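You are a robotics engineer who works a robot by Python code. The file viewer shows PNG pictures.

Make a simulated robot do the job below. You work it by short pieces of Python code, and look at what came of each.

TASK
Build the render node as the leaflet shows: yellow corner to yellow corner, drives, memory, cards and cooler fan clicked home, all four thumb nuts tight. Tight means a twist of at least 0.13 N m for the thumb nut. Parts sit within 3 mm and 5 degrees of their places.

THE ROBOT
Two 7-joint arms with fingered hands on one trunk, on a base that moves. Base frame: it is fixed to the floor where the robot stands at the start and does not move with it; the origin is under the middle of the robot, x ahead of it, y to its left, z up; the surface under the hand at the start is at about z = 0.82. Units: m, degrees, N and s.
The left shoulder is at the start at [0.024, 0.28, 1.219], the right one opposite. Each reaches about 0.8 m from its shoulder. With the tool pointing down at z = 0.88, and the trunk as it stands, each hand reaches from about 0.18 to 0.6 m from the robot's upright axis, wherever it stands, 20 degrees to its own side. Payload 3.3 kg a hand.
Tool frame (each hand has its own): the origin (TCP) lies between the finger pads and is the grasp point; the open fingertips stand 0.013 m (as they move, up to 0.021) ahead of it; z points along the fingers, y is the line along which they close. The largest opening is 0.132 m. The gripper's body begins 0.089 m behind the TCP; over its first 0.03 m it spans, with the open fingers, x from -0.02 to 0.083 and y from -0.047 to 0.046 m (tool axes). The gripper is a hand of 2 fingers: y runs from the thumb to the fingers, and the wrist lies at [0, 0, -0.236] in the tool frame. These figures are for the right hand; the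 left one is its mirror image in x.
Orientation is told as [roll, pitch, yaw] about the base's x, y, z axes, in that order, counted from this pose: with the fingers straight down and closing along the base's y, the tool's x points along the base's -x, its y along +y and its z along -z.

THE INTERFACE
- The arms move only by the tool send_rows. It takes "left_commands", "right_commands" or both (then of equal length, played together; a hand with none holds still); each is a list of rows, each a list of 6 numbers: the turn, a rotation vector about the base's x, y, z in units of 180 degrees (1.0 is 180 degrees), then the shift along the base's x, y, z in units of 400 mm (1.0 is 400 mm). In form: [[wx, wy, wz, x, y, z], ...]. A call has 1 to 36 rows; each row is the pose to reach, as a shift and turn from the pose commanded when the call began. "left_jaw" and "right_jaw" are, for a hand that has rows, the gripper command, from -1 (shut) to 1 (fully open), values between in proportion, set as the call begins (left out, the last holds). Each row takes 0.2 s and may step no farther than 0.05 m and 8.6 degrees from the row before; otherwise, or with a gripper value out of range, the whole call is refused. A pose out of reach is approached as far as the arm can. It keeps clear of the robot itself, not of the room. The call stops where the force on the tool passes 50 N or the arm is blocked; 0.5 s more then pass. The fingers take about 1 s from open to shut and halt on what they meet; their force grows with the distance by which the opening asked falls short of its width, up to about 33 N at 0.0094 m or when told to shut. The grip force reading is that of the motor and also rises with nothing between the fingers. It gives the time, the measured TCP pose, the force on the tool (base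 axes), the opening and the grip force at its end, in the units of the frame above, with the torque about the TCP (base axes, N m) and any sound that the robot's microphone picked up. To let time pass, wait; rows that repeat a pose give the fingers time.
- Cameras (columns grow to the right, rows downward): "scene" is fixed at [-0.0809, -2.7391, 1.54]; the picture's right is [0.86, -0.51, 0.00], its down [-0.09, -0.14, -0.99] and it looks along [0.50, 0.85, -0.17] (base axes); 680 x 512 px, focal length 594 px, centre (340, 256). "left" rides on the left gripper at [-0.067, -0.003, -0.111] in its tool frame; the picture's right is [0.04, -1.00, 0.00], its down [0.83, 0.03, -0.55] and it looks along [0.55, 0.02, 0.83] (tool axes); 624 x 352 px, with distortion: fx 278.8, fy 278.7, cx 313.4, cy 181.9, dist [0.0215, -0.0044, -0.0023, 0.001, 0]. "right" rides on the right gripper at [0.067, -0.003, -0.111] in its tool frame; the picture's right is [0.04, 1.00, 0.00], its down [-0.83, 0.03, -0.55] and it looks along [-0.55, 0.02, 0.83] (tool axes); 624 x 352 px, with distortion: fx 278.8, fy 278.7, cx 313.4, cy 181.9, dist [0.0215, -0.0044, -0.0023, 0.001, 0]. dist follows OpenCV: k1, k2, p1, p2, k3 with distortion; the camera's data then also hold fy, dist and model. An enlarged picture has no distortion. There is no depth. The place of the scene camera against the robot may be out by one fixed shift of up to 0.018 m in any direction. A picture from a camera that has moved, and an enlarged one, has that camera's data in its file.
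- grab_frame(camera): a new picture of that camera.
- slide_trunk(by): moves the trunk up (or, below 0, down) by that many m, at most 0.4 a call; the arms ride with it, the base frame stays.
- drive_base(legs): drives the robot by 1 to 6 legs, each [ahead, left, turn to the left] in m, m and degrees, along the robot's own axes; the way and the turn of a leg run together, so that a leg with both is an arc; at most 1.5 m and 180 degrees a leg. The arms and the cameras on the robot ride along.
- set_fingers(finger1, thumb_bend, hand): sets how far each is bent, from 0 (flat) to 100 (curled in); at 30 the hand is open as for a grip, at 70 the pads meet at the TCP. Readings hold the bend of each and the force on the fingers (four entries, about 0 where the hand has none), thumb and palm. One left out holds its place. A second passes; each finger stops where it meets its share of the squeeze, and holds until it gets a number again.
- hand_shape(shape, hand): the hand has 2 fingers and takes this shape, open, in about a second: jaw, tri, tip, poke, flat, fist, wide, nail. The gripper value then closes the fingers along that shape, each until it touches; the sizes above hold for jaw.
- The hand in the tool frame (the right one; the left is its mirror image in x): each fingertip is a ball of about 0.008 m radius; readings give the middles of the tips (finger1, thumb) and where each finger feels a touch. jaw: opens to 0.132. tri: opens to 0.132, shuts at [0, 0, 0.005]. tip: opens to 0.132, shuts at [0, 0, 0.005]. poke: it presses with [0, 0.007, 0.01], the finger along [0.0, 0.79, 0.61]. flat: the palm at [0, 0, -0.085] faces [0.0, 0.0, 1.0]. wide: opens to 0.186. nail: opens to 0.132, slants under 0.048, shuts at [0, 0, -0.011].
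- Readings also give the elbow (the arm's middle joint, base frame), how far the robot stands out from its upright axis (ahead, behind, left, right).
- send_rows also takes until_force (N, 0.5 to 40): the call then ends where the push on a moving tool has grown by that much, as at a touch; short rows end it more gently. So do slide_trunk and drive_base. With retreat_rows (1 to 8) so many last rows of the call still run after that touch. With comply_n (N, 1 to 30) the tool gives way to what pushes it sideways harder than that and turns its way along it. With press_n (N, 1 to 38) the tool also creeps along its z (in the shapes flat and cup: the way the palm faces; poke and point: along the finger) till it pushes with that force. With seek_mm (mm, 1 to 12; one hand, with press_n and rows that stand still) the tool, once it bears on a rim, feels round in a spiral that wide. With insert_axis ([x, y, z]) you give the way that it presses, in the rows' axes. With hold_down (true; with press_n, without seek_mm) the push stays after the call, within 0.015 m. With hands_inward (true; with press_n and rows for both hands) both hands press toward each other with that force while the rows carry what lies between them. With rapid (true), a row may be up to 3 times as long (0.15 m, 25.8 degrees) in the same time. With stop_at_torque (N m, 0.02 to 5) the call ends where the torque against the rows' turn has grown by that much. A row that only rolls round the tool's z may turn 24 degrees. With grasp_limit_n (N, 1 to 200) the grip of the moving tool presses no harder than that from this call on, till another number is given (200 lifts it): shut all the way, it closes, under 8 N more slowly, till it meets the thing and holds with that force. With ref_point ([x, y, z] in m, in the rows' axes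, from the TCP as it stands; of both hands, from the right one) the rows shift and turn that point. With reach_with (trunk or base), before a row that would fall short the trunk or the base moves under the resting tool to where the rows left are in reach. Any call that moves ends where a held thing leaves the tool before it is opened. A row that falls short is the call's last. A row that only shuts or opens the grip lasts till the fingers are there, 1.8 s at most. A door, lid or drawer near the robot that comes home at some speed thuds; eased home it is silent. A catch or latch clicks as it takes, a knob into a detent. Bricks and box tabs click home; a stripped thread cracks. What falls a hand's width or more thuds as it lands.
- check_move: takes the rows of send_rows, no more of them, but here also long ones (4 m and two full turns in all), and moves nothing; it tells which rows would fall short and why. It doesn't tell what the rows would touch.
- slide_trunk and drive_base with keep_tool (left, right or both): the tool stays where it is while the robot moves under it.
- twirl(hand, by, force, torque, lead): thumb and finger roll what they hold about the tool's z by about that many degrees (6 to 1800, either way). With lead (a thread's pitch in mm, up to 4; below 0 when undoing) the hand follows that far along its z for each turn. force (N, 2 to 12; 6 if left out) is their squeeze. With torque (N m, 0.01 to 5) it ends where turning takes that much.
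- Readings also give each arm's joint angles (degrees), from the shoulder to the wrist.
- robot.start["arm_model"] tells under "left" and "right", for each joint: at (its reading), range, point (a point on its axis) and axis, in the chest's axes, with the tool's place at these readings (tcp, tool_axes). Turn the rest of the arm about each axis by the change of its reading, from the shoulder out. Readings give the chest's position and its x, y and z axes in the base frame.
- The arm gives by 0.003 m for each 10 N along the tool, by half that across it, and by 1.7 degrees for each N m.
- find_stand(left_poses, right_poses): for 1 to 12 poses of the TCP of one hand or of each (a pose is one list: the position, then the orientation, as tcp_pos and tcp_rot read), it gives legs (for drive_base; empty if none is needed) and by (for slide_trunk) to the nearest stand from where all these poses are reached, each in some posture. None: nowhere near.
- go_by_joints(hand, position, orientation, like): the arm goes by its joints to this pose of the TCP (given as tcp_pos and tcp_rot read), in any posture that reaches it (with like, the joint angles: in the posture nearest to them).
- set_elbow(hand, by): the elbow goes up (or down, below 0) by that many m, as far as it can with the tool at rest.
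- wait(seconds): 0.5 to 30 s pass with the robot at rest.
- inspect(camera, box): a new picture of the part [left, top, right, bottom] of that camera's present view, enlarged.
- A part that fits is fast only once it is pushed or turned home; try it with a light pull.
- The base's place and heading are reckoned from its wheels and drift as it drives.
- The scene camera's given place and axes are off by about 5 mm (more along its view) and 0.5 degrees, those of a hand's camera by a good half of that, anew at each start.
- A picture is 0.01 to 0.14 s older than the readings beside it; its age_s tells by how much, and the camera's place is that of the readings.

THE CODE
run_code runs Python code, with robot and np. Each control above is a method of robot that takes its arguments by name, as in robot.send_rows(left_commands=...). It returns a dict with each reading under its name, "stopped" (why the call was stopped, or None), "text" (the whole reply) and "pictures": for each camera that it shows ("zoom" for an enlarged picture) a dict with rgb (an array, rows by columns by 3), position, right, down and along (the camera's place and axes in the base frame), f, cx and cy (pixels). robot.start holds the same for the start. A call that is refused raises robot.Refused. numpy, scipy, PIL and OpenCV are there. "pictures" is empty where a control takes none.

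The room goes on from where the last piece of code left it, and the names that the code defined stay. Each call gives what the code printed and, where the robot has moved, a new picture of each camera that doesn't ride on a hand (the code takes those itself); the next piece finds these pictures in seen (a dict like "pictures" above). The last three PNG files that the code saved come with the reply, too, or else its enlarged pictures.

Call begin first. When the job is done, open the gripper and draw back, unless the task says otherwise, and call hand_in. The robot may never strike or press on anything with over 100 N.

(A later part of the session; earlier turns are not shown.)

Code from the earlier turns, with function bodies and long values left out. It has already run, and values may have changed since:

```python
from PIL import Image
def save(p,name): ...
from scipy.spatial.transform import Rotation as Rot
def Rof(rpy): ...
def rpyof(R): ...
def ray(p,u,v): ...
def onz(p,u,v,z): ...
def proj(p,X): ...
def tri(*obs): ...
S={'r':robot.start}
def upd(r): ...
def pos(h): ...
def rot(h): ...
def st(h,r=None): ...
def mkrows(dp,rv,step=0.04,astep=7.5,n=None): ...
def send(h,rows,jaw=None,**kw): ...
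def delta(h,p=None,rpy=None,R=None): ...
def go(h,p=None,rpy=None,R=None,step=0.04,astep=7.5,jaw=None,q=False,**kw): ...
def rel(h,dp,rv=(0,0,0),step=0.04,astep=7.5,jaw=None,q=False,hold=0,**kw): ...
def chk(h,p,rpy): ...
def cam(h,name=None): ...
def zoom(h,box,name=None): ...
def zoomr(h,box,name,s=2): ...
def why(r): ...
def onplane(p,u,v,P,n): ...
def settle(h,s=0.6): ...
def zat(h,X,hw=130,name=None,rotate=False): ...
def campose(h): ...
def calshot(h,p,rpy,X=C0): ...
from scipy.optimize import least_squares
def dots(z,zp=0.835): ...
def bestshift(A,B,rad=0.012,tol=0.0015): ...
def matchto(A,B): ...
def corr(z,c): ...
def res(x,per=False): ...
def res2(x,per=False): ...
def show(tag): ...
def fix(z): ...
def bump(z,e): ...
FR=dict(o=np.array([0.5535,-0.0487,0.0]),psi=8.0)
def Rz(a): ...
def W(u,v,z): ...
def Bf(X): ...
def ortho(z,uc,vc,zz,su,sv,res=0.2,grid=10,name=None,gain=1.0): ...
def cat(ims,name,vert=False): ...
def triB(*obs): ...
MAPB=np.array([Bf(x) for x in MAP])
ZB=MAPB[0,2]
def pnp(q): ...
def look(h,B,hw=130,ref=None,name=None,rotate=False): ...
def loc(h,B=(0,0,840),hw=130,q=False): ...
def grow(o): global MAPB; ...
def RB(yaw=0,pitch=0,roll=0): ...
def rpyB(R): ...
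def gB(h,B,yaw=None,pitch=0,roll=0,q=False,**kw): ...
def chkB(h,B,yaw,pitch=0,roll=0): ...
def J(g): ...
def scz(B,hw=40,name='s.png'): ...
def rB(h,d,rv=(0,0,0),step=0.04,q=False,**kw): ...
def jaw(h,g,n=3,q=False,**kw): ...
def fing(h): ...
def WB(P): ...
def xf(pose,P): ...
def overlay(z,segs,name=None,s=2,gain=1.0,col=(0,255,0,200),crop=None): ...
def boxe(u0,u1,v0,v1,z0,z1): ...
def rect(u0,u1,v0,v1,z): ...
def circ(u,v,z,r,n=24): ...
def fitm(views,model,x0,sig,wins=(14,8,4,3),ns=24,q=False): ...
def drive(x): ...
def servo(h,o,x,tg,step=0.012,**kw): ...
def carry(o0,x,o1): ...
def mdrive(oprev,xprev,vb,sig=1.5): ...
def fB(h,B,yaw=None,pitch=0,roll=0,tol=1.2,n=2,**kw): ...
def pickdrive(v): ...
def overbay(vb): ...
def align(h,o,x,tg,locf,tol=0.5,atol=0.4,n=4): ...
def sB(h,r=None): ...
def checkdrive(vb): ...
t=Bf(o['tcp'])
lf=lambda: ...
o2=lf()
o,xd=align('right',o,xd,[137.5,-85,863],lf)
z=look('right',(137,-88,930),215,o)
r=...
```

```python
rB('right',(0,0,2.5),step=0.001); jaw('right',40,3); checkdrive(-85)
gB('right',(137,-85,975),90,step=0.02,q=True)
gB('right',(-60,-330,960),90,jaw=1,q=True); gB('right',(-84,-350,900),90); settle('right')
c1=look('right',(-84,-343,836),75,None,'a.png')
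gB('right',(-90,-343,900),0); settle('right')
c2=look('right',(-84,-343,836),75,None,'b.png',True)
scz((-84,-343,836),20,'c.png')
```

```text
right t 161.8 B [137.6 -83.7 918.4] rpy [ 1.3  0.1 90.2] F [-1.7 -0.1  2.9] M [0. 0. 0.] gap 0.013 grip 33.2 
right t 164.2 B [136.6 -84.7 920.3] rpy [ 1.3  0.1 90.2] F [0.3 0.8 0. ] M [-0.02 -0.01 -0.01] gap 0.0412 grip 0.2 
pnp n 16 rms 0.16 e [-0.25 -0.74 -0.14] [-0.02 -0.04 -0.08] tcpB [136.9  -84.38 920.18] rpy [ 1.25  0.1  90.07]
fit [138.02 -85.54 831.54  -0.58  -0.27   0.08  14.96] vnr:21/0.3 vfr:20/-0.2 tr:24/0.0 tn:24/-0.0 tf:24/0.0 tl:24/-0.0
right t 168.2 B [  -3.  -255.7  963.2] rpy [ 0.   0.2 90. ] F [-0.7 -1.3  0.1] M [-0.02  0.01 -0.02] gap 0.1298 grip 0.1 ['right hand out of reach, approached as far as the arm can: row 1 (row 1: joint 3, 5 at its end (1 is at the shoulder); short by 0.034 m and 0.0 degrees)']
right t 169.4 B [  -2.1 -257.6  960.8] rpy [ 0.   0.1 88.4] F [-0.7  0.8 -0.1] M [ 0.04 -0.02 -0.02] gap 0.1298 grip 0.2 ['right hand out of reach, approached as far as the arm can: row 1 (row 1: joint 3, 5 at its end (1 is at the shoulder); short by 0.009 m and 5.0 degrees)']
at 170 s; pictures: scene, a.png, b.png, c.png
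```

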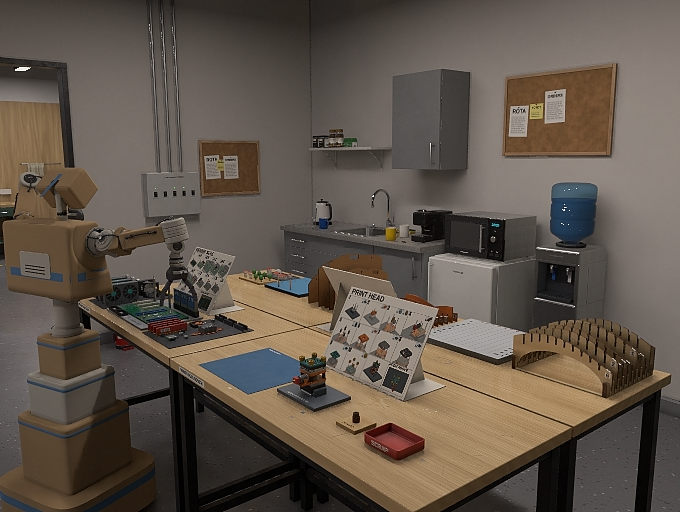

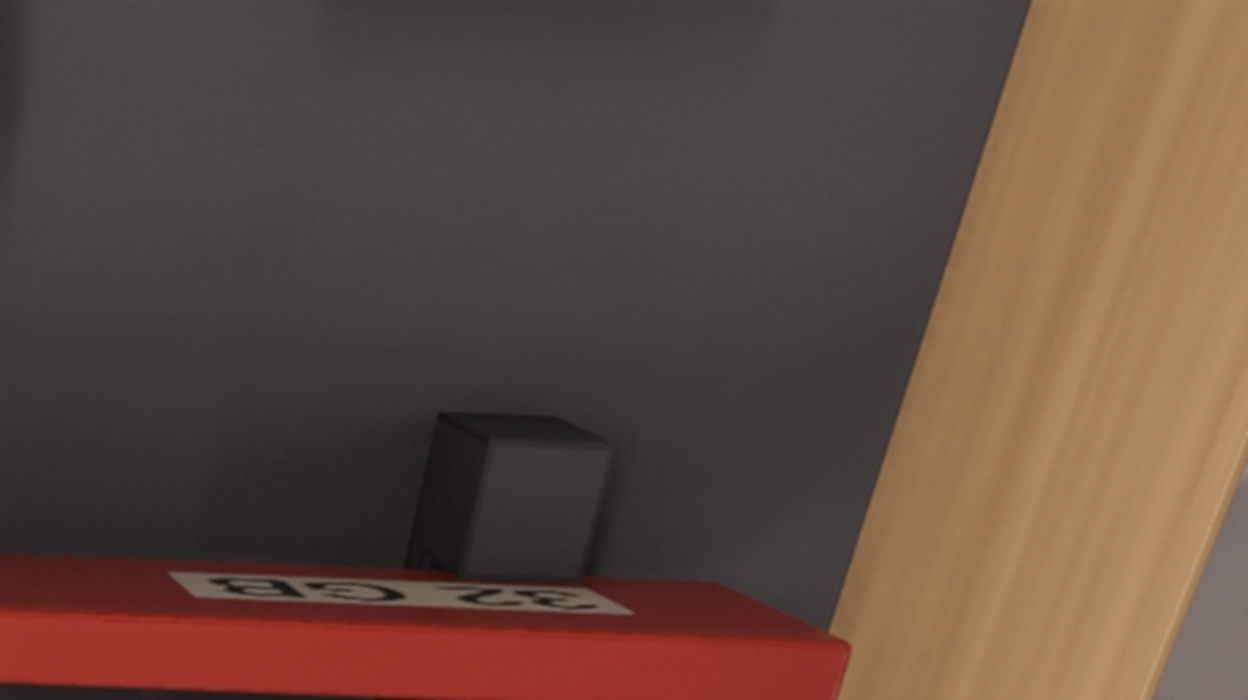

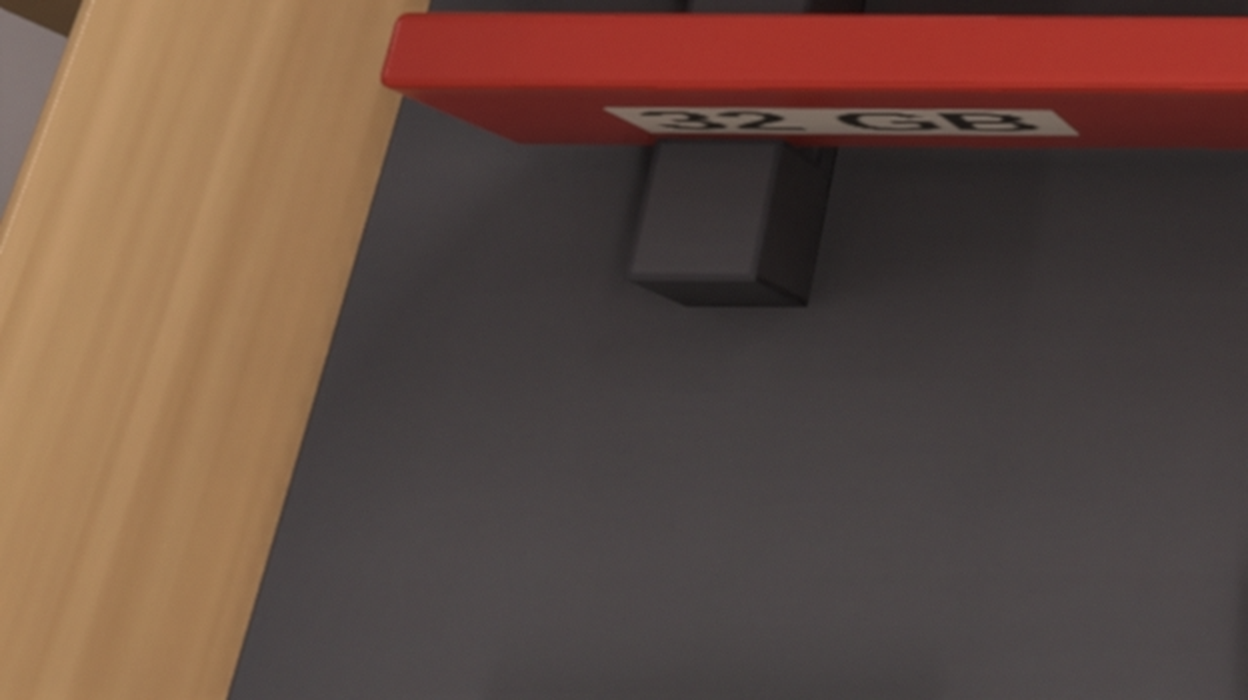

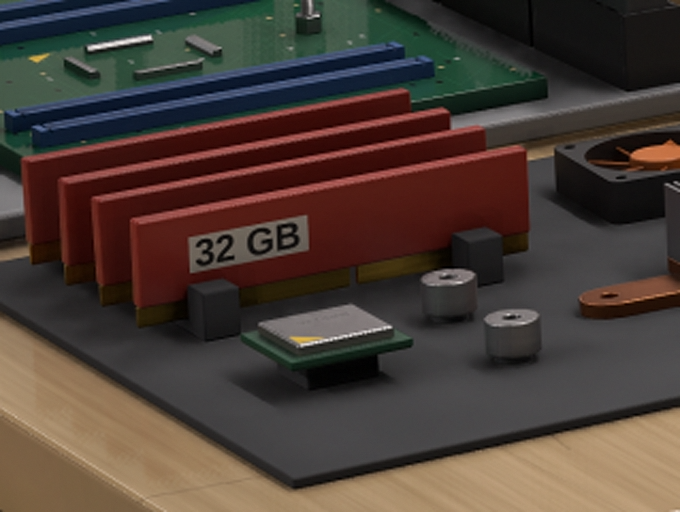

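```python
AM=robot.start['arm_model']
def fk(h,q):
    m=AM[h]; R=np.eye(3); t=np.zeros(3); el=None
    for i in range(7):
        a=np.array(m['axis'][i]); a=a/np.linalg.norm(a); p=np.array(m['point'][i]); th=np.radians(q[i]-m['at'][i])
        K=np.array([[0,-a[2],a[1]],[a[2],0,-a[0]],[-a[1],a[0],0]]); Ri=np.eye(3)+np.sin(th)*K+(1-np.cos(th))*K@K
        if i==3: el=R@p+t
        t=t+R@(p-Ri@p); R=R@Ri
    return R@np.array(m['tcp'])+t,R@np.array(m['tool_axes']).T,el
def chest(stand):  # stand: u,v (mm, board frame), heading rel. board, dz
    u,v,hd,dz=stand; R=Rz(FR['psi']+hd); return W(u,v,1218.3+dz)+R@np.array([0.0088,0,0]),R@Rot.from_euler('y',1.35,degrees=True).as_matrix()
def ik(h,stand,B,yaw,q0,pitch=0):
    c,Rc=chest(stand); p=Rc.T@(W(*B)-c); R=Rc.T@RB(yaw,pitch); rg=np.array(AM[h]['range']); mid=rg.mean(1); hw=(rg[:,1]-rg[:,0])/2
    def f(q):
        a,Ra,_=fk(h,q); mar=hw-np.abs(q-mid); mar[6]=100
        return np.r_[(a-p)*1000,np.degrees(Rot.from_matrix(Ra@R.T).as_rotvec())*3,np.clip(25-mar,0,None)*0.05]
    s=least_squares(f,q0,max_nfev=60); q=s.x; mar=hw-np.abs(q-mid); return q,np.linalg.norm(s.fun[:6]),mar[:6].min()
print(Bf([0.1854,-0.0536,0]),S['r']['right_joint angles'])
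q0=np.array(S['r']['right_joint angles']); cur=(*Bf([0.1854,-0.0536,0])[:2],22.1,0)
c,Rc=chest(cur); print(Bf(c+Rc@fk('right',q0)[0]))
rng=np.random.default_rng(0); rg=np.array(AM['right']['range'])
for i in range(8):
    q,e,m=ik('right',cur,(-84,-343,840),0,rng.uniform(rg[:,0],rg[:,1]))
    if e<1: print(q.round(0),round(m,1),Bf(c+Rc@fk('right',q)[2]).round(0))
T=[(-84,-343,840),(-84,-343,930),(63,-334,850),(170,-209,830),(-55,-185,850),(-55,-185,920),(0,0,850),(0,83,860),(0,83,930),(62,0,860),(-62,0,860)]
for stand in [(-440,0,22,0),(-480,0,22,0),(-440,40,10,0),(-400,0,0,0),(-440,0,0,0),(-440,60,22,0),(-480,-40,35,0),(-440,0,22,-50),(-440,0,22,60),(-420,80,10,0)]:
    print(stand,[int(ik('right',stand,B,0,[130,15,-115,80,-70,40,60])[2]) for B in T])
```

```text
[-369.5996   43.6773    0.    ] [151.5, 77.3, -144.6, 139.9, -84.9, 10.9, -9.0]
[  -0.8052 -259.1761  959.0167]
[ -53.   77. -145. -112.   74.   15.  213.] -114.4 [-212. -496. 1189.]
[  43.   -9.  114.  138.  -62.  230. -131.] -115.4 [ -78. -116.  994.]
[  43.   -9.  114.  138.  -63. -129. -131.] -14.5 [ -77. -116.  995.]
[-106.  103.   29.  138.  160.  230.  229.] -115.4 [ -73. -440. 1172.]
[  43.   -9.  114.  138.  -62.  230. -131.] -115.4 [ -78. -116.  994.]
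[ -16.    2.   47.  138.   22.  230. -131.] -115.3 [-295. -260.  936.]
[ 128.   57.  -32.  245.   -0.    6. -131.] -100.7 [ -40. -380. 1340.]
[ 39. 106. -78. 138. -53. -18.  49.] 5.6 [-162. -484. 1266.]
(-440, 0, 22, 0) [-108, 5, 17, 20, 17, 11, 24, 18, 19, 22, 25]
(-480, 0, 22, 0) [13, -7, 18, -10, 20, 16, 23, 14, 16, 20, 24]
(-440, 40, 10, 0) [17, 3, 20, -24, 22, 19, 24, 6, 7, 17, 25]
(-400, 0, 0, 0) [20, 15, 21, -33, 24, 24, 3, -18, -16, -7, 8]
(-440, 0, 0, 0) [21, 16, 20, -34, 24, 23, -3, -37, -19, -36, 6]
(-440, 60, 22, 0) [-114, -107, 15, 20, 15, 9, 23, 24, 23, 22, 24]
(-480, -40, 35, 0) [-105, -81, 12, 21, 14, 8, 23, 22, 21, 21, 23]
(-440, 0, 22, -50) [-103, 4, 10, 17, 12, 9, 23, 19, 18, 21, 25]
(-440, 0, 22, 60) [-116, -104, 25, 21, 24, 16, 25, 16, 18, 24, 25]
(-420, 80, 10, 0) [14, -4, 19, -4, 20, 17, 24, 17, 18, 22, 25]
at 170 s; pictures: none, as the robot has not moved
```

```python
def standB():
    x,y,hd=S['r']['robot x, y, heading']; return np.r_[Bf([x,y,0])[:2],hd-FR['psi']]
def driveB(u,v,hd):
    s=standB(); d=Rz(-s[2])@np.array([u-s[0],v-s[1],0])/1000
    legs=[[float(d[0]),float(d[1]),0]]
    if abs(hd-s[2])>0.7: legs.append([0,0,float(hd-s[2])])
    r=upd(robot.drive_base(legs=legs)); print('stand',standB().round(1),r['stopped']); return r
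def reloc(h,poses,B=(0,0,840),hw=130):
    A=[];Bm=[]
    for P,yaw in poses:
        gB(h,P,yaw,q=True); settle(h); z=look(h,B,hw); d,_=dots(z,ZB/1000)
        M=WB(MAPB)[:,:2]; sc,s=bestshift(d[:,2:],M,rad=0.025,tol=0.002)
        ok,j,A2,_=matchto(d[:,2:]+s,M); print('shift',(s*1000).round(1),ok.sum(),len(d))
        A+=list(d[ok,2:]); Bm+=list(MAPB[j[ok],:2]/1000)
    A=np.array(A);Bm=np.array(Bm)
    def f(x): return ((x[:2]+Bm@Rz(x[2])[:2,:2].T)-A).ravel()*1000
    s=least_squares(f,[*FR['o'][:2],FR['psi']],loss='soft_l1'); print('old',FR,'new',s.x,'rms',s.fun.std())
    FR['o']=np.array([s.x[0],s.x[1],0]); FR['psi']=float(s.x[2])
gB('right',(20,-240,990),90)
driveB(-430,35,12)
reloc('right',[((0,-50,980),90),((-40,0,980),0)])
```

```text
right t 170.9 B [  18.7 -238.7  990.5] rpy [-0.   0.1 90.1] F [-0.2 -1.1 -0.2] M [ 0.01 -0.02 -0.04] gap 0.1298 grip 0.1 
stand [-437.    37.6   11.8] None
shift [0.2 0. ] 29 33
shift [ 0.7 -0. ] 37 40
old {'o': array([ 0.5575, -0.0454,  0.    ]), 'psi': 8.0} new [ 0.557  -0.0454  8.0898] rms 0.19870231274448186
at 179 s; pictures: scene, 277_zoom.png, 280_zoom.png
```

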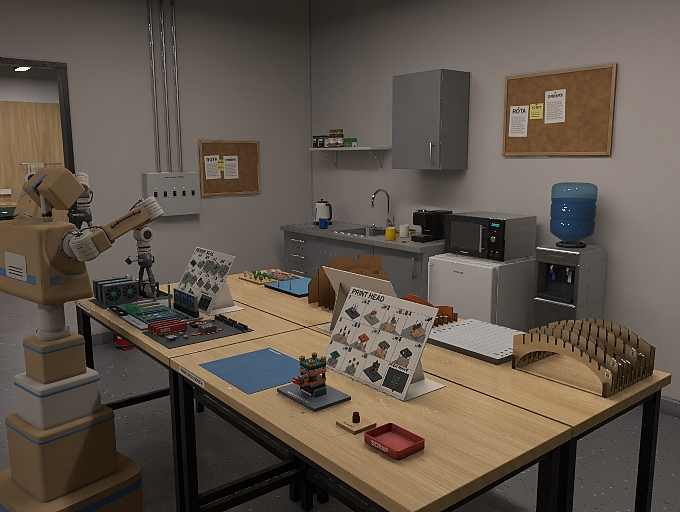

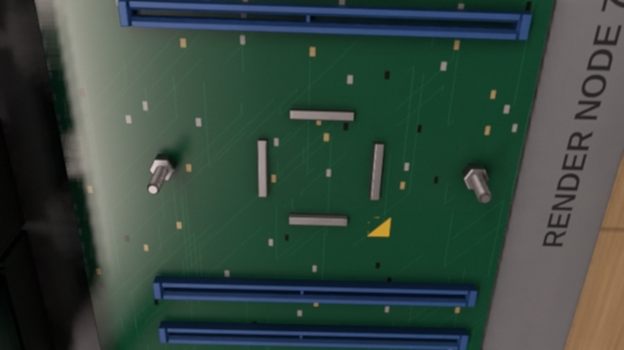

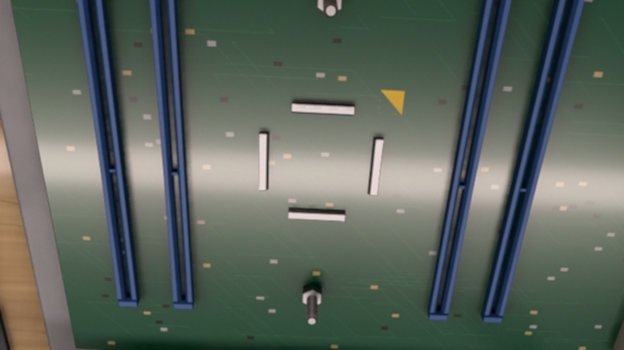

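```python
gB('right',(-50,-320,950),0,q=True); gB('right',(-90,-343,895),0); settle('right')
c2=look('right',(-84,-343,836),75,None,'b.png',True)
gB('right',(-84,-350,895),90); settle('right')
c1=look('right',(-84,-343,836),75,None)
cat([ortho(c,-84,-343,838,60,60,res=0.1,grid=5,gain=1.3) for c in (c2,c1)],'a.png')
r=upd(robot.hand_shape(shape='nail',hand='right')); jaw('right',42,3); fing('right')
p=cam('right'); z=scz((-84,-350,900),20); cat([Image.fromarray(p['rgb']),Image.fromarray(z['rgb'])],'c.png')
```

```text
right t 182.8 B [ -90.5 -340.3  895. ] rpy [ 0.3 -0.1  0.1] F [ 0.3 -0.7 -0.5] M [ 0.03 -0.01  0.01] gap 0.1298 grip 0.0 
right t 186.2 B [ -81.4 -356.3  894.7] rpy [-0.2 -0.1 90.3] F [ 0.6 -0.3  0. ] M [ 0.06 -0.03 -0.01] gap 0.1298 grip 0.1 
right t 190.3 B [ -80.4 -356.8  893.9] rpy [-0.2  0.  90.2] F [-0.2  0.3 -0.2] M [-0.01 -0.01  0.03] gap 0.041 grip 0.1 
{'right_finger_gap': 0.041, 'right_bend': [62.0, 44.0], 'right_finger forces': [0.0, 0.1, 0.0, 0.1, 0.0, 0.0], 'right_fingertips': [[0.0003, 0.0273, -0.0114], [-0.0001, -0.0295, -0.0116]], 'right_touch': [[0.0005, 0.006, 0.0047], [0.0003, -0.0085, 0.0022]]}
at 190 s; pictures: scene, a.png, s.png, c.png
```

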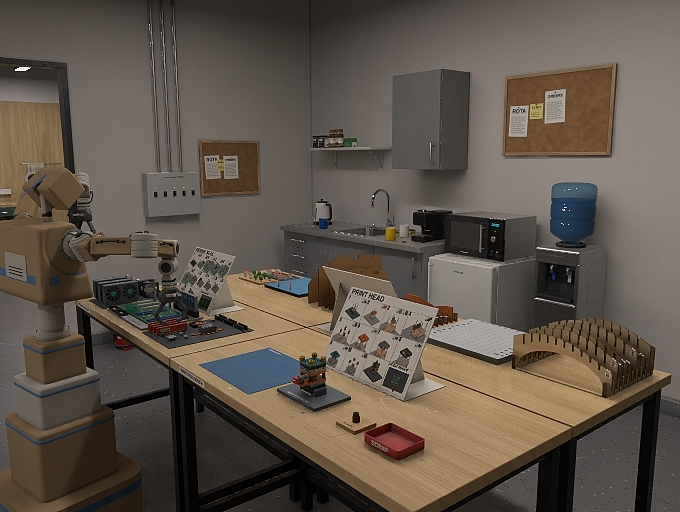

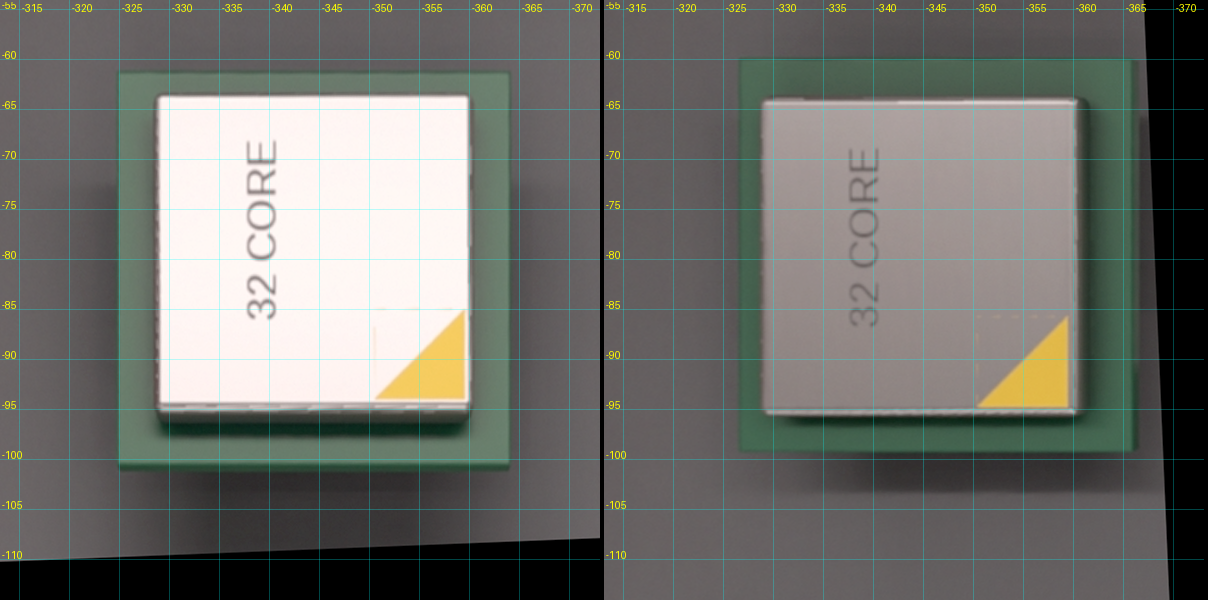

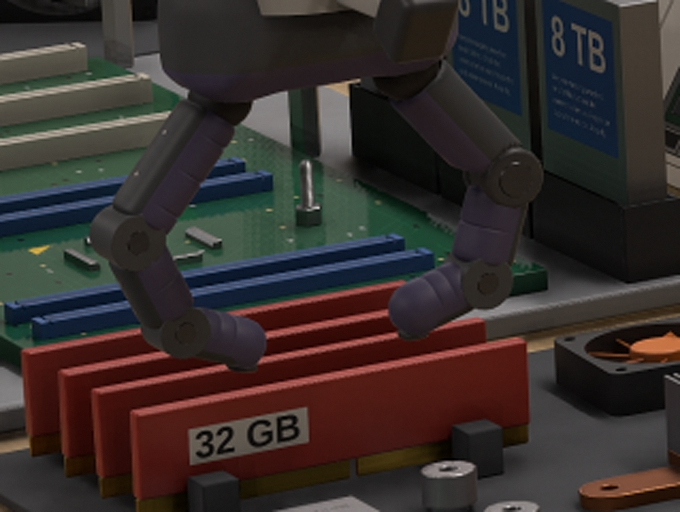

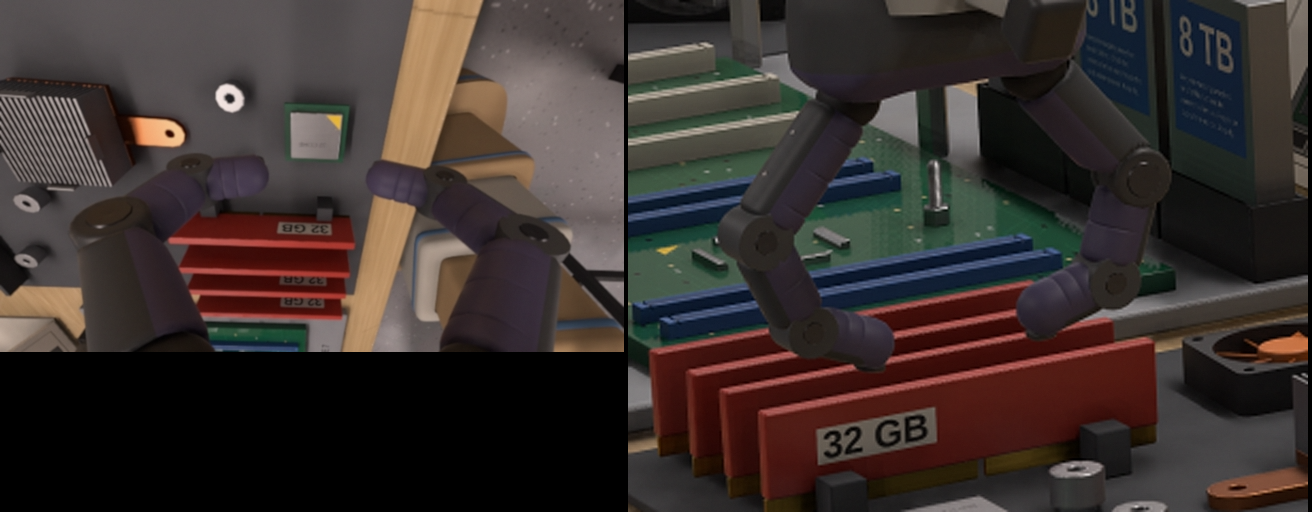

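```python
def cpu(x):
    e={'s'+k:xf(x,v) for k,v in boxe(-20,20,-20,20,-x[6],0).items()}
    e.update({'l'+k:xf(x,v) for k,v in boxe(-16,16,-16,16,0,x[7]).items()}); return e
xc=fitm([(c2,['stf','stl','str','stn'])],cpu,[-79.5,-344.3,835,0,0,0,2.5,3],[2,2,3,.01,.01,2,.01,.01],wins=(8,4,2))
xc=fitm([(c1,['stf','stl','str','stn'])],cpu,[-79.5,-344.3,835,0,0,0,2.5,3],[2,2,3,.01,.01,2,.01,.01],wins=(8,4,2))
gB('right',(-80,-340,970),90,q=True); gB('right',(-70,-70,960),90)
sB('left'); print(S['r']['left_joint angles'])
gB('left',(-130,260,1080),90,10); gB('left',(-70,130,950),90,40); settle('left')
p=cam('left','a.png'); z=look('left',(-70,-70,962),62,None,'b.png',True)
```

```text
fit [ -78.88 -344.38  833.62   -0.     -0.     -0.01    2.5     3.  ] stf:24/-0.0 stl:24/0.0 str:24/-0.0 stn:24/0.0
fit [ -79.67 -344.61  834.77    0.     -0.      0.05    2.5     3.  ] stf:24/0.1 stl:24/0.2 str:24/-0.1 stn:24/-0.1
right t 193.7 B [-69.7 -68.2 961.4] rpy [ 0.1  0.1 89.8] F [-0.1 -0.2  0.5] M [0.   0.   0.02] gap 0.0406 grip 0.0 
left t 193.7 B [-142.9  508.4 1151.1] rpy [  -0.1   -0.4 -160.5] F [-0.2  0.5  0.2] M [ 0.01  0.01 -0.03] gap 0.1322 grip 0.0 
[152.6, 33.5, -144.8, 86.9, -84.4, 47.7, 38.8]
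left t 197.2 B [-128.4  258.4 1079.5] rpy [ 0.   9.7 90.2] F [-0.2 -0.7  0.4] M [-0.02 -0.01  0.02] gap 0.1322 grip 0.1 
left t 198.8 B [-72.  128.8 952.4] rpy [-0.1 40.4 89.8] F [ 0.2 -0.1 -0.4] M [-0.01 -0.02  0.01] gap 0.1322 grip 0.0
at 199 s; pictures: scene, a.png, b.png
```

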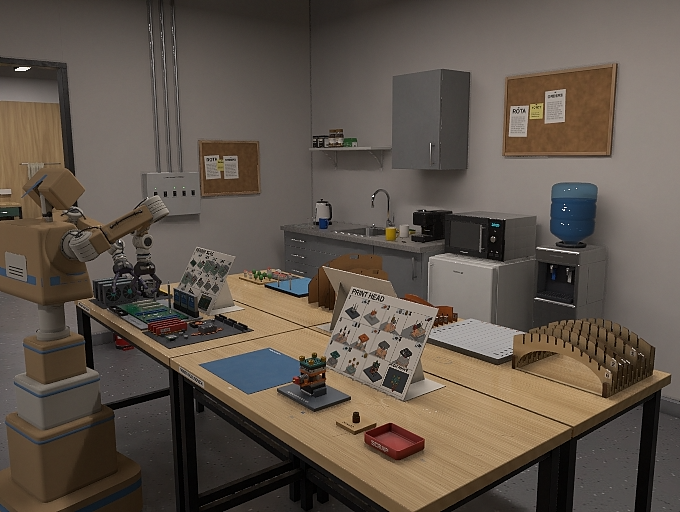

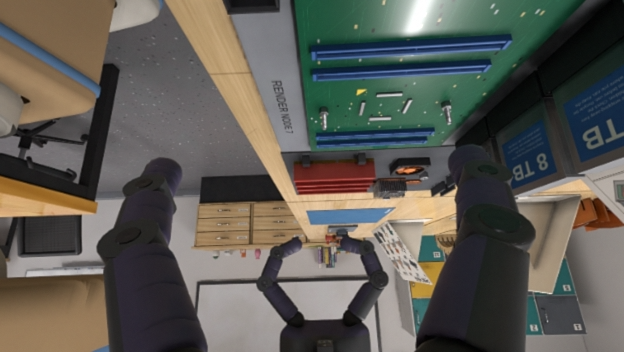

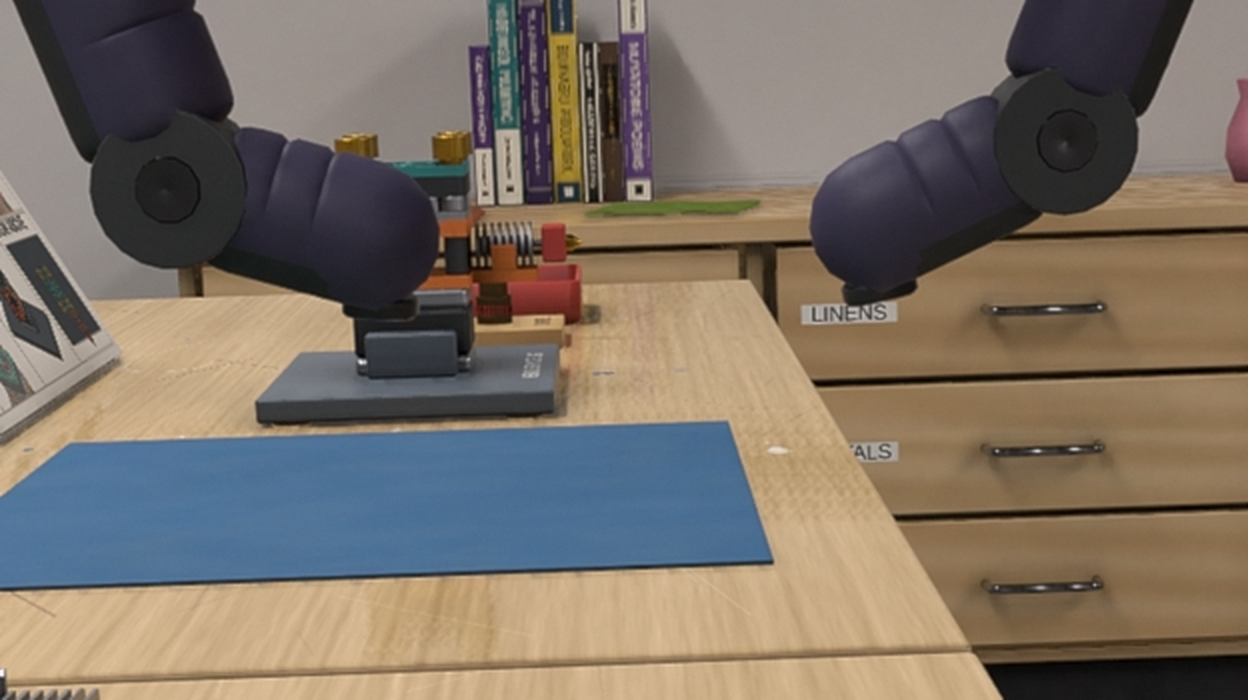

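```python
gB('right',(0,-38,900),90,q=True); jaw('right',30,2,q=True); fB('right',(0,-38,846),90); fing('right')
r=rB('right',(0,0,-14),step=0.0005,until_force=1.5); settle('right',1); sB('right'); fing('right')
o=loc('right',(0,0,840),130)
z=look('left',(0,-38,845),62,None,'b.png',True)
```

```text
right t 204.3 B [ -0.2 -37.1 847.8] rpy [-0.1  0.1 90. ] F [ 0.  -0.6  0.9] M [0.01 0.02 0.02] gap 0.0283 grip 0.0 
{'right_finger_gap': 0.0283, 'right_bend': [66.0, 50.0], 'right_finger forces': [0.0, 0.0, 0.0, 0.0, 0.0, 0.0], 'right_fingertips': [[-0.0001, 0.0231, -0.0106], [-0.0003, -0.0235, -0.011]], 'right_touch': [[0.0005, 0.006, 0.0047], [0.0003, -0.0085, 0.0022]]}
right t 209.3 B [  0.8 -38.7 837.4] rpy [-0.1  0.  90. ] F [0.  0.8 0.9] M [ 0.03 -0.01 -0.03] gap 0.03 grip 0.1 ['stopped in row 22  (touch)']
right t 210.3 B [  0.9 -38.6 837.5] rpy [-0.1  0.  90. ] F [ 1.7 -1.6  0.7] M [0.04 0.06 0.  ] gap 0.03 grip 0.1 
{'right_finger_gap': 0.03, 'right_bend': [66.0, 50.0], 'right_finger forces': [1.2, 0.1, 0.1, 0.0, 0.1, 0.1], 'right_fingertips': [[-0.0001, 0.0231, -0.0106], [-0.0003, -0.0235, -0.011]], 'right_touch': [[0.0005, 0.0178, -0.0033], None]}
pnp n 13 rms 0.09 e [-0.   1.6  0.4] [ 0.01 -0.04  0.11] tcpB [  0.9  -36.88 837.68] rpy [-0.04  0.05 90.11]
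at 210 s; pictures: scene, b.png
```

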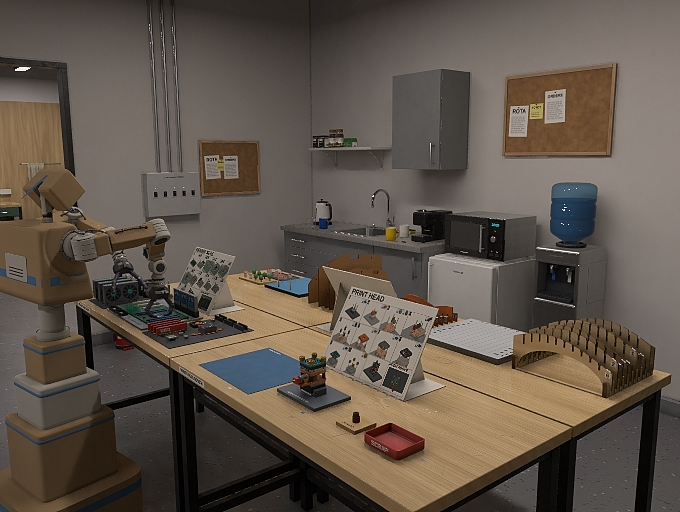

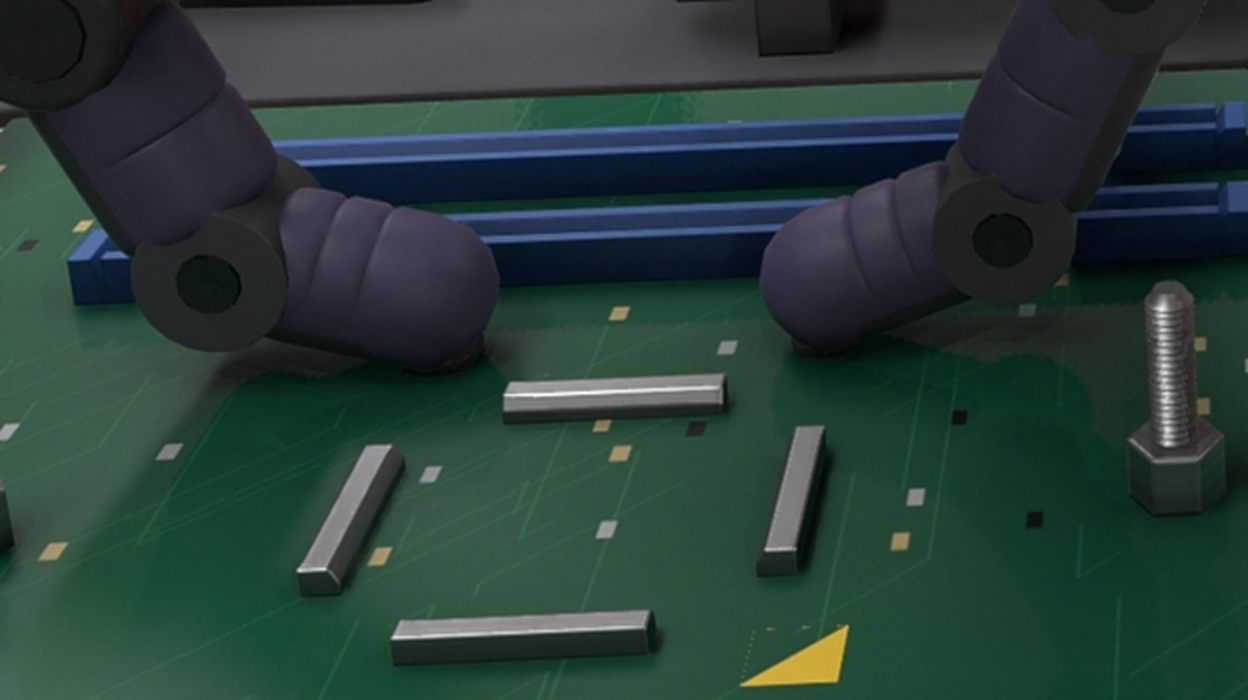

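```python
rB('right',(0,0,10),step=0.005,q=True); gB('right',(0,-45,910),90,q=True); gB('right',(-79.3,-300,910),90,q=True)
fB('right',(-79.3,-344.5,870),90); fB('right',(-79.3,-344.5,844),90,step=0.01); settle('right')
def mcpu(x0,edges=('stl','str','stn','stf'),sig=(2,2,1.5,.01,.01,2,.01,.01),ref=None,wins=(10,5,3,2)):
    z=look('right',(x0[0],x0[1],x0[2]),85,ref)
    x=fitm([(z,list(edges))],cpu,x0,sig,wins=wins); overlay(z,cpu(x).values(),'a.png',gain=1.3); print('tcp',Bf(z['tcp']).round(2),rpyB(z['R']).round(2)); return z,x
o,xc=mcpu(np.array([-79.5,-344.5,834.3,0,0,0,2.5,3])); fing('right')
```

```text
right t 216.5 B [ -79.2 -344.9  869.3] rpy [-0.1 -0.4 89.5] F [-0.3 -0.8 -0.5] M [-0.02 -0.01 -0.02] gap 0.0303 grip 0.1 
right t 218.5 B [ -79.8 -343.6  843.9] rpy [ 0.2  0.1 90. ] F [-0.1 -0.1  0.9] M [0.01 0.03 0.03] gap 0.0303 grip 0.1 
fit [ -79.82 -344.29  834.72    0.     -0.     -0.11    2.5     3.  ] stl:24/0.0 str:24/-0.0 stn:17/0.0 stf:16/0.5
tcp [ -79.16 -343.67  843.6 ] [ 0.24  0.02 89.99]
{'right_finger_gap': 0.0303, 'right_bend': [66.0, 50.0], 'right_finger forces': [0.1, 0.1, 0.1, 0.1, 0.1, 0.0], 'right_fingertips': [[-0.0001, 0.0231, -0.0106], [-0.0003, -0.0235, -0.011]], 'right_touch': [[0.0005, 0.0178, -0.0033], None]}
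at 219 s; pictures: scene, a.png
```

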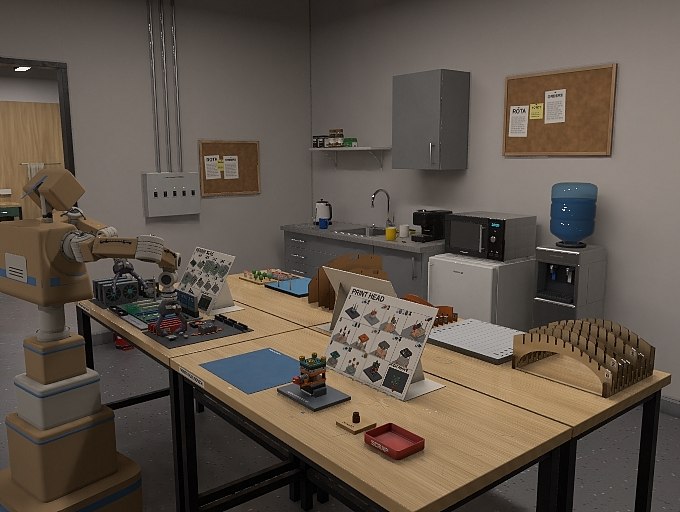

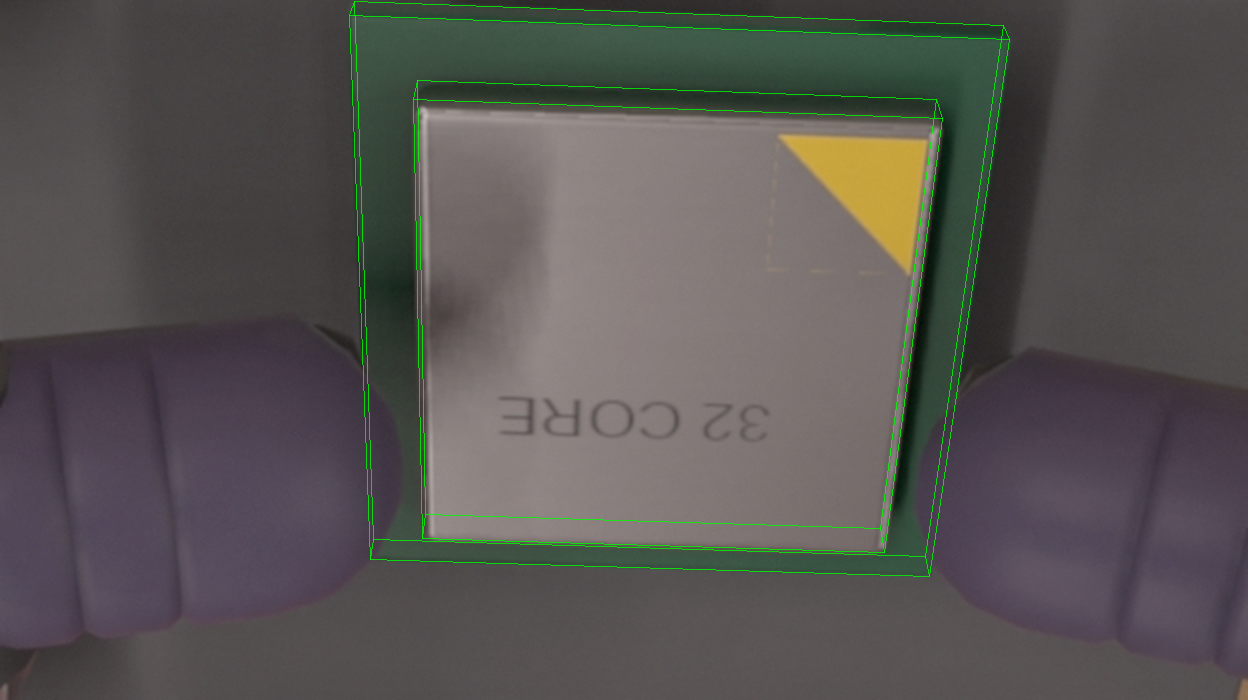

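```python
r=rB('right',(-0.5,-0.5,-7),step=0.002,until_force=1.5); settle('right')
o,xc=mcpu(xc); d=xc[:3]+[0,0,-1.7]-Bf(o['tcp']); print(d)
r=rB('right',d,step=0.0005,until_force=1.5); settle('right'); fing('right')
o,xc=mcpu(xc); scz((-79,-344,838),14,'b.png')
```

```text
right t 220.3 B [ -79.  -344.8  836.8] rpy [ 0.2  0.1 90. ] F [ 1.  -0.1  0.2] M [-0.01  0.04  0.  ] gap 0.0303 grip 0.1 
fit [ -79.62 -344.22  834.89    0.     -0.      0.04    2.5     3.  ] stl:24/0.0 str:24/-0.0 stn:15/-0.0 stf:13/0.2
tcp [ -79.47 -344.85  836.83] [ 0.26  0.04 90.04]
[-0.1459  0.6243 -3.6351]
right t 222.7 B [ -81.1 -343.5  833.6] rpy [ 0.2  0.1 90. ] F [ 0.3 -0.   0.9] M [-0.   -0.02 -0.02] gap 0.0305 grip 0.0 
{'right_finger_gap': 0.0305, 'right_bend': [66.0, 50.0], 'right_finger forces': [0.3, 0.0, 0.0, 0.0, 0.7, 0.1], 'right_fingertips': [[-0.0001, 0.0231, -0.0106], [0.0003, -0.0228, -0.0113]], 'right_touch': [None, [-0.0001, -0.0183, -0.0041]]}
fit [ -80.7  -344.48  835.02    0.     -0.     -0.11    2.5     3.  ] stl:24/0.0 str:13/0.0 stn:14/-0.0 stf:12/0.2
tcp [ -80.5  -344.07  833.75] [ 0.23  0.06 90.03]
at 223 s; pictures: scene, a.png, b.png
```

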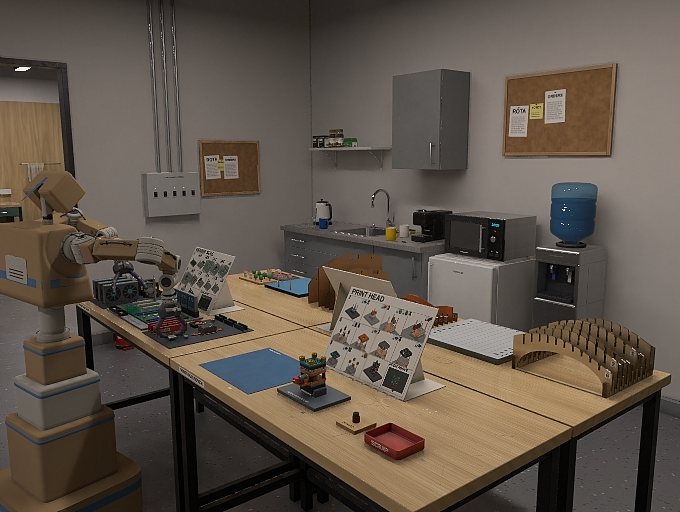

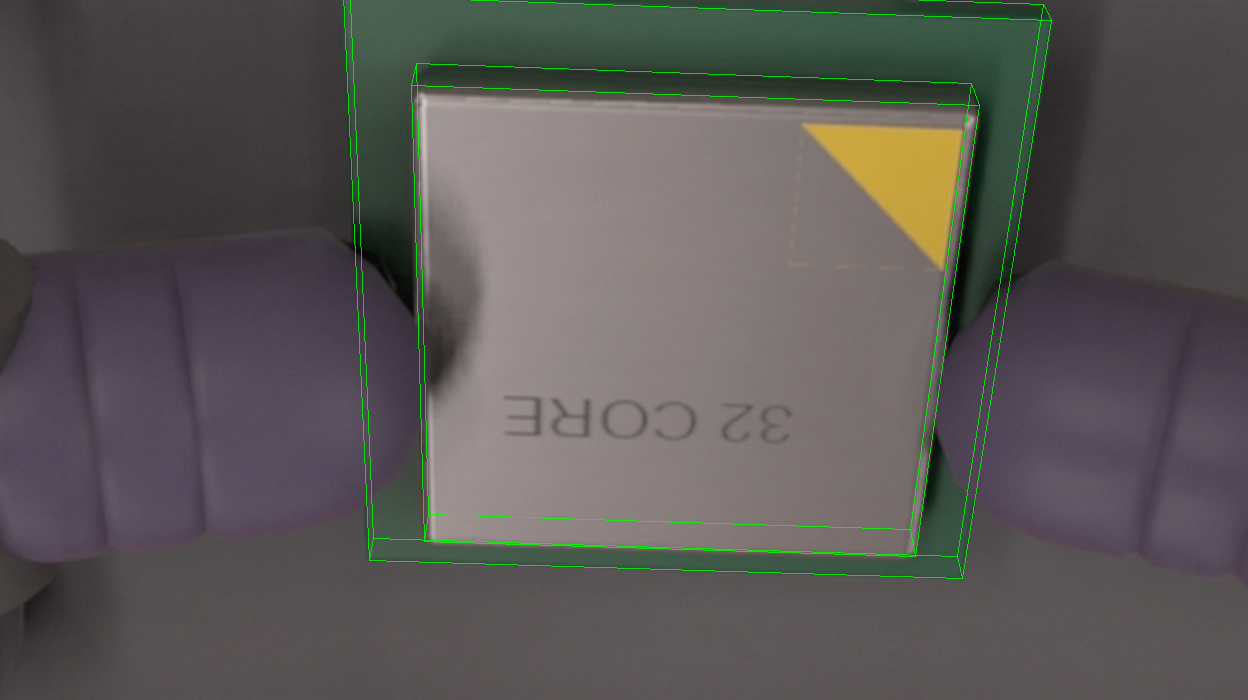

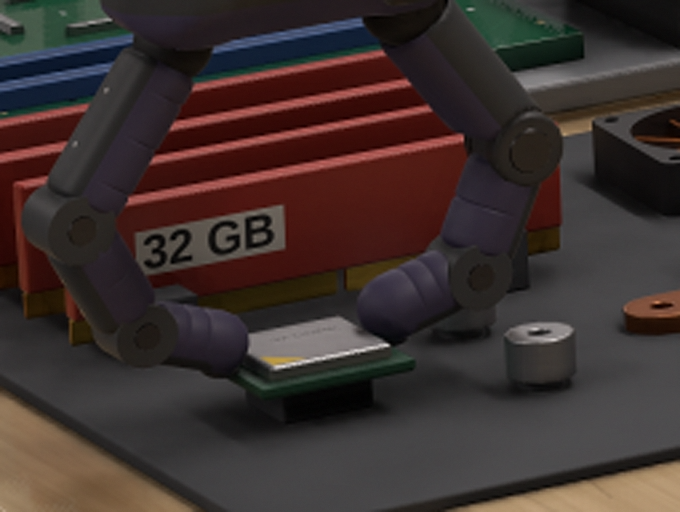

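```python
r=jaw('right',0,5,grasp_limit_n=5,press_n=1.5); fing('right')
r=rB('right',(0,0,6),step=0.002); settle('right'); sB('right'); fing('right')
scz((-79,-344,838),14,'b.png')
z=look('right',(-80,-346,840),90,None,'a.png')
```

```text
right t 224.9 B [ -81.  -343.6  834.1] rpy [ 0.2  0.1 90. ] F [0.  0.3 3.1] M [-0.01 -0.01  0.  ] gap 0.0273 grip 5.1 
{'right_finger_gap': 0.0273, 'right_bend': [68.0, 51.0], 'right_finger forces': [4.6, 0.0, 0.1, 0.0, 4.4, 0.0], 'right_fingertips': [[0.0001, 0.0214, -0.0113], [-0.0004, -0.0211, -0.0123]], 'right_touch': [[-0.0001, 0.016, -0.0054], [0.0002, -0.0157, -0.0063]]}
right t 225.9 B [ -79.6 -344.   840.2] rpy [ 0.1  0.1 90. ] F [0.3 0.5 0.2] M [-0.06  0.03 -0.03] gap 0.0268 grip 5.8 
right t 226.5 B [ -79.7 -344.1  840. ] rpy [ 0.2  0.1 90. ] F [-0.2  0.2  0. ] M [-0.01  0.01  0.  ] gap 0.0268 grip 5.3 
{'right_finger_gap': 0.0268, 'right_bend': [68.0, 51.0], 'right_finger forces': [3.3, 0.0, 0.1, 0.1, 3.3, 0.0], 'right_fingertips': [[-0.0002, 0.0216, -0.011], [-0.0004, -0.0211, -0.0123]], 'right_touch': [[-0.0004, 0.0156, -0.0036], [-0.0003, -0.0161, -0.0038]]}
at 227 s; pictures: scene, b.png, a.png
```

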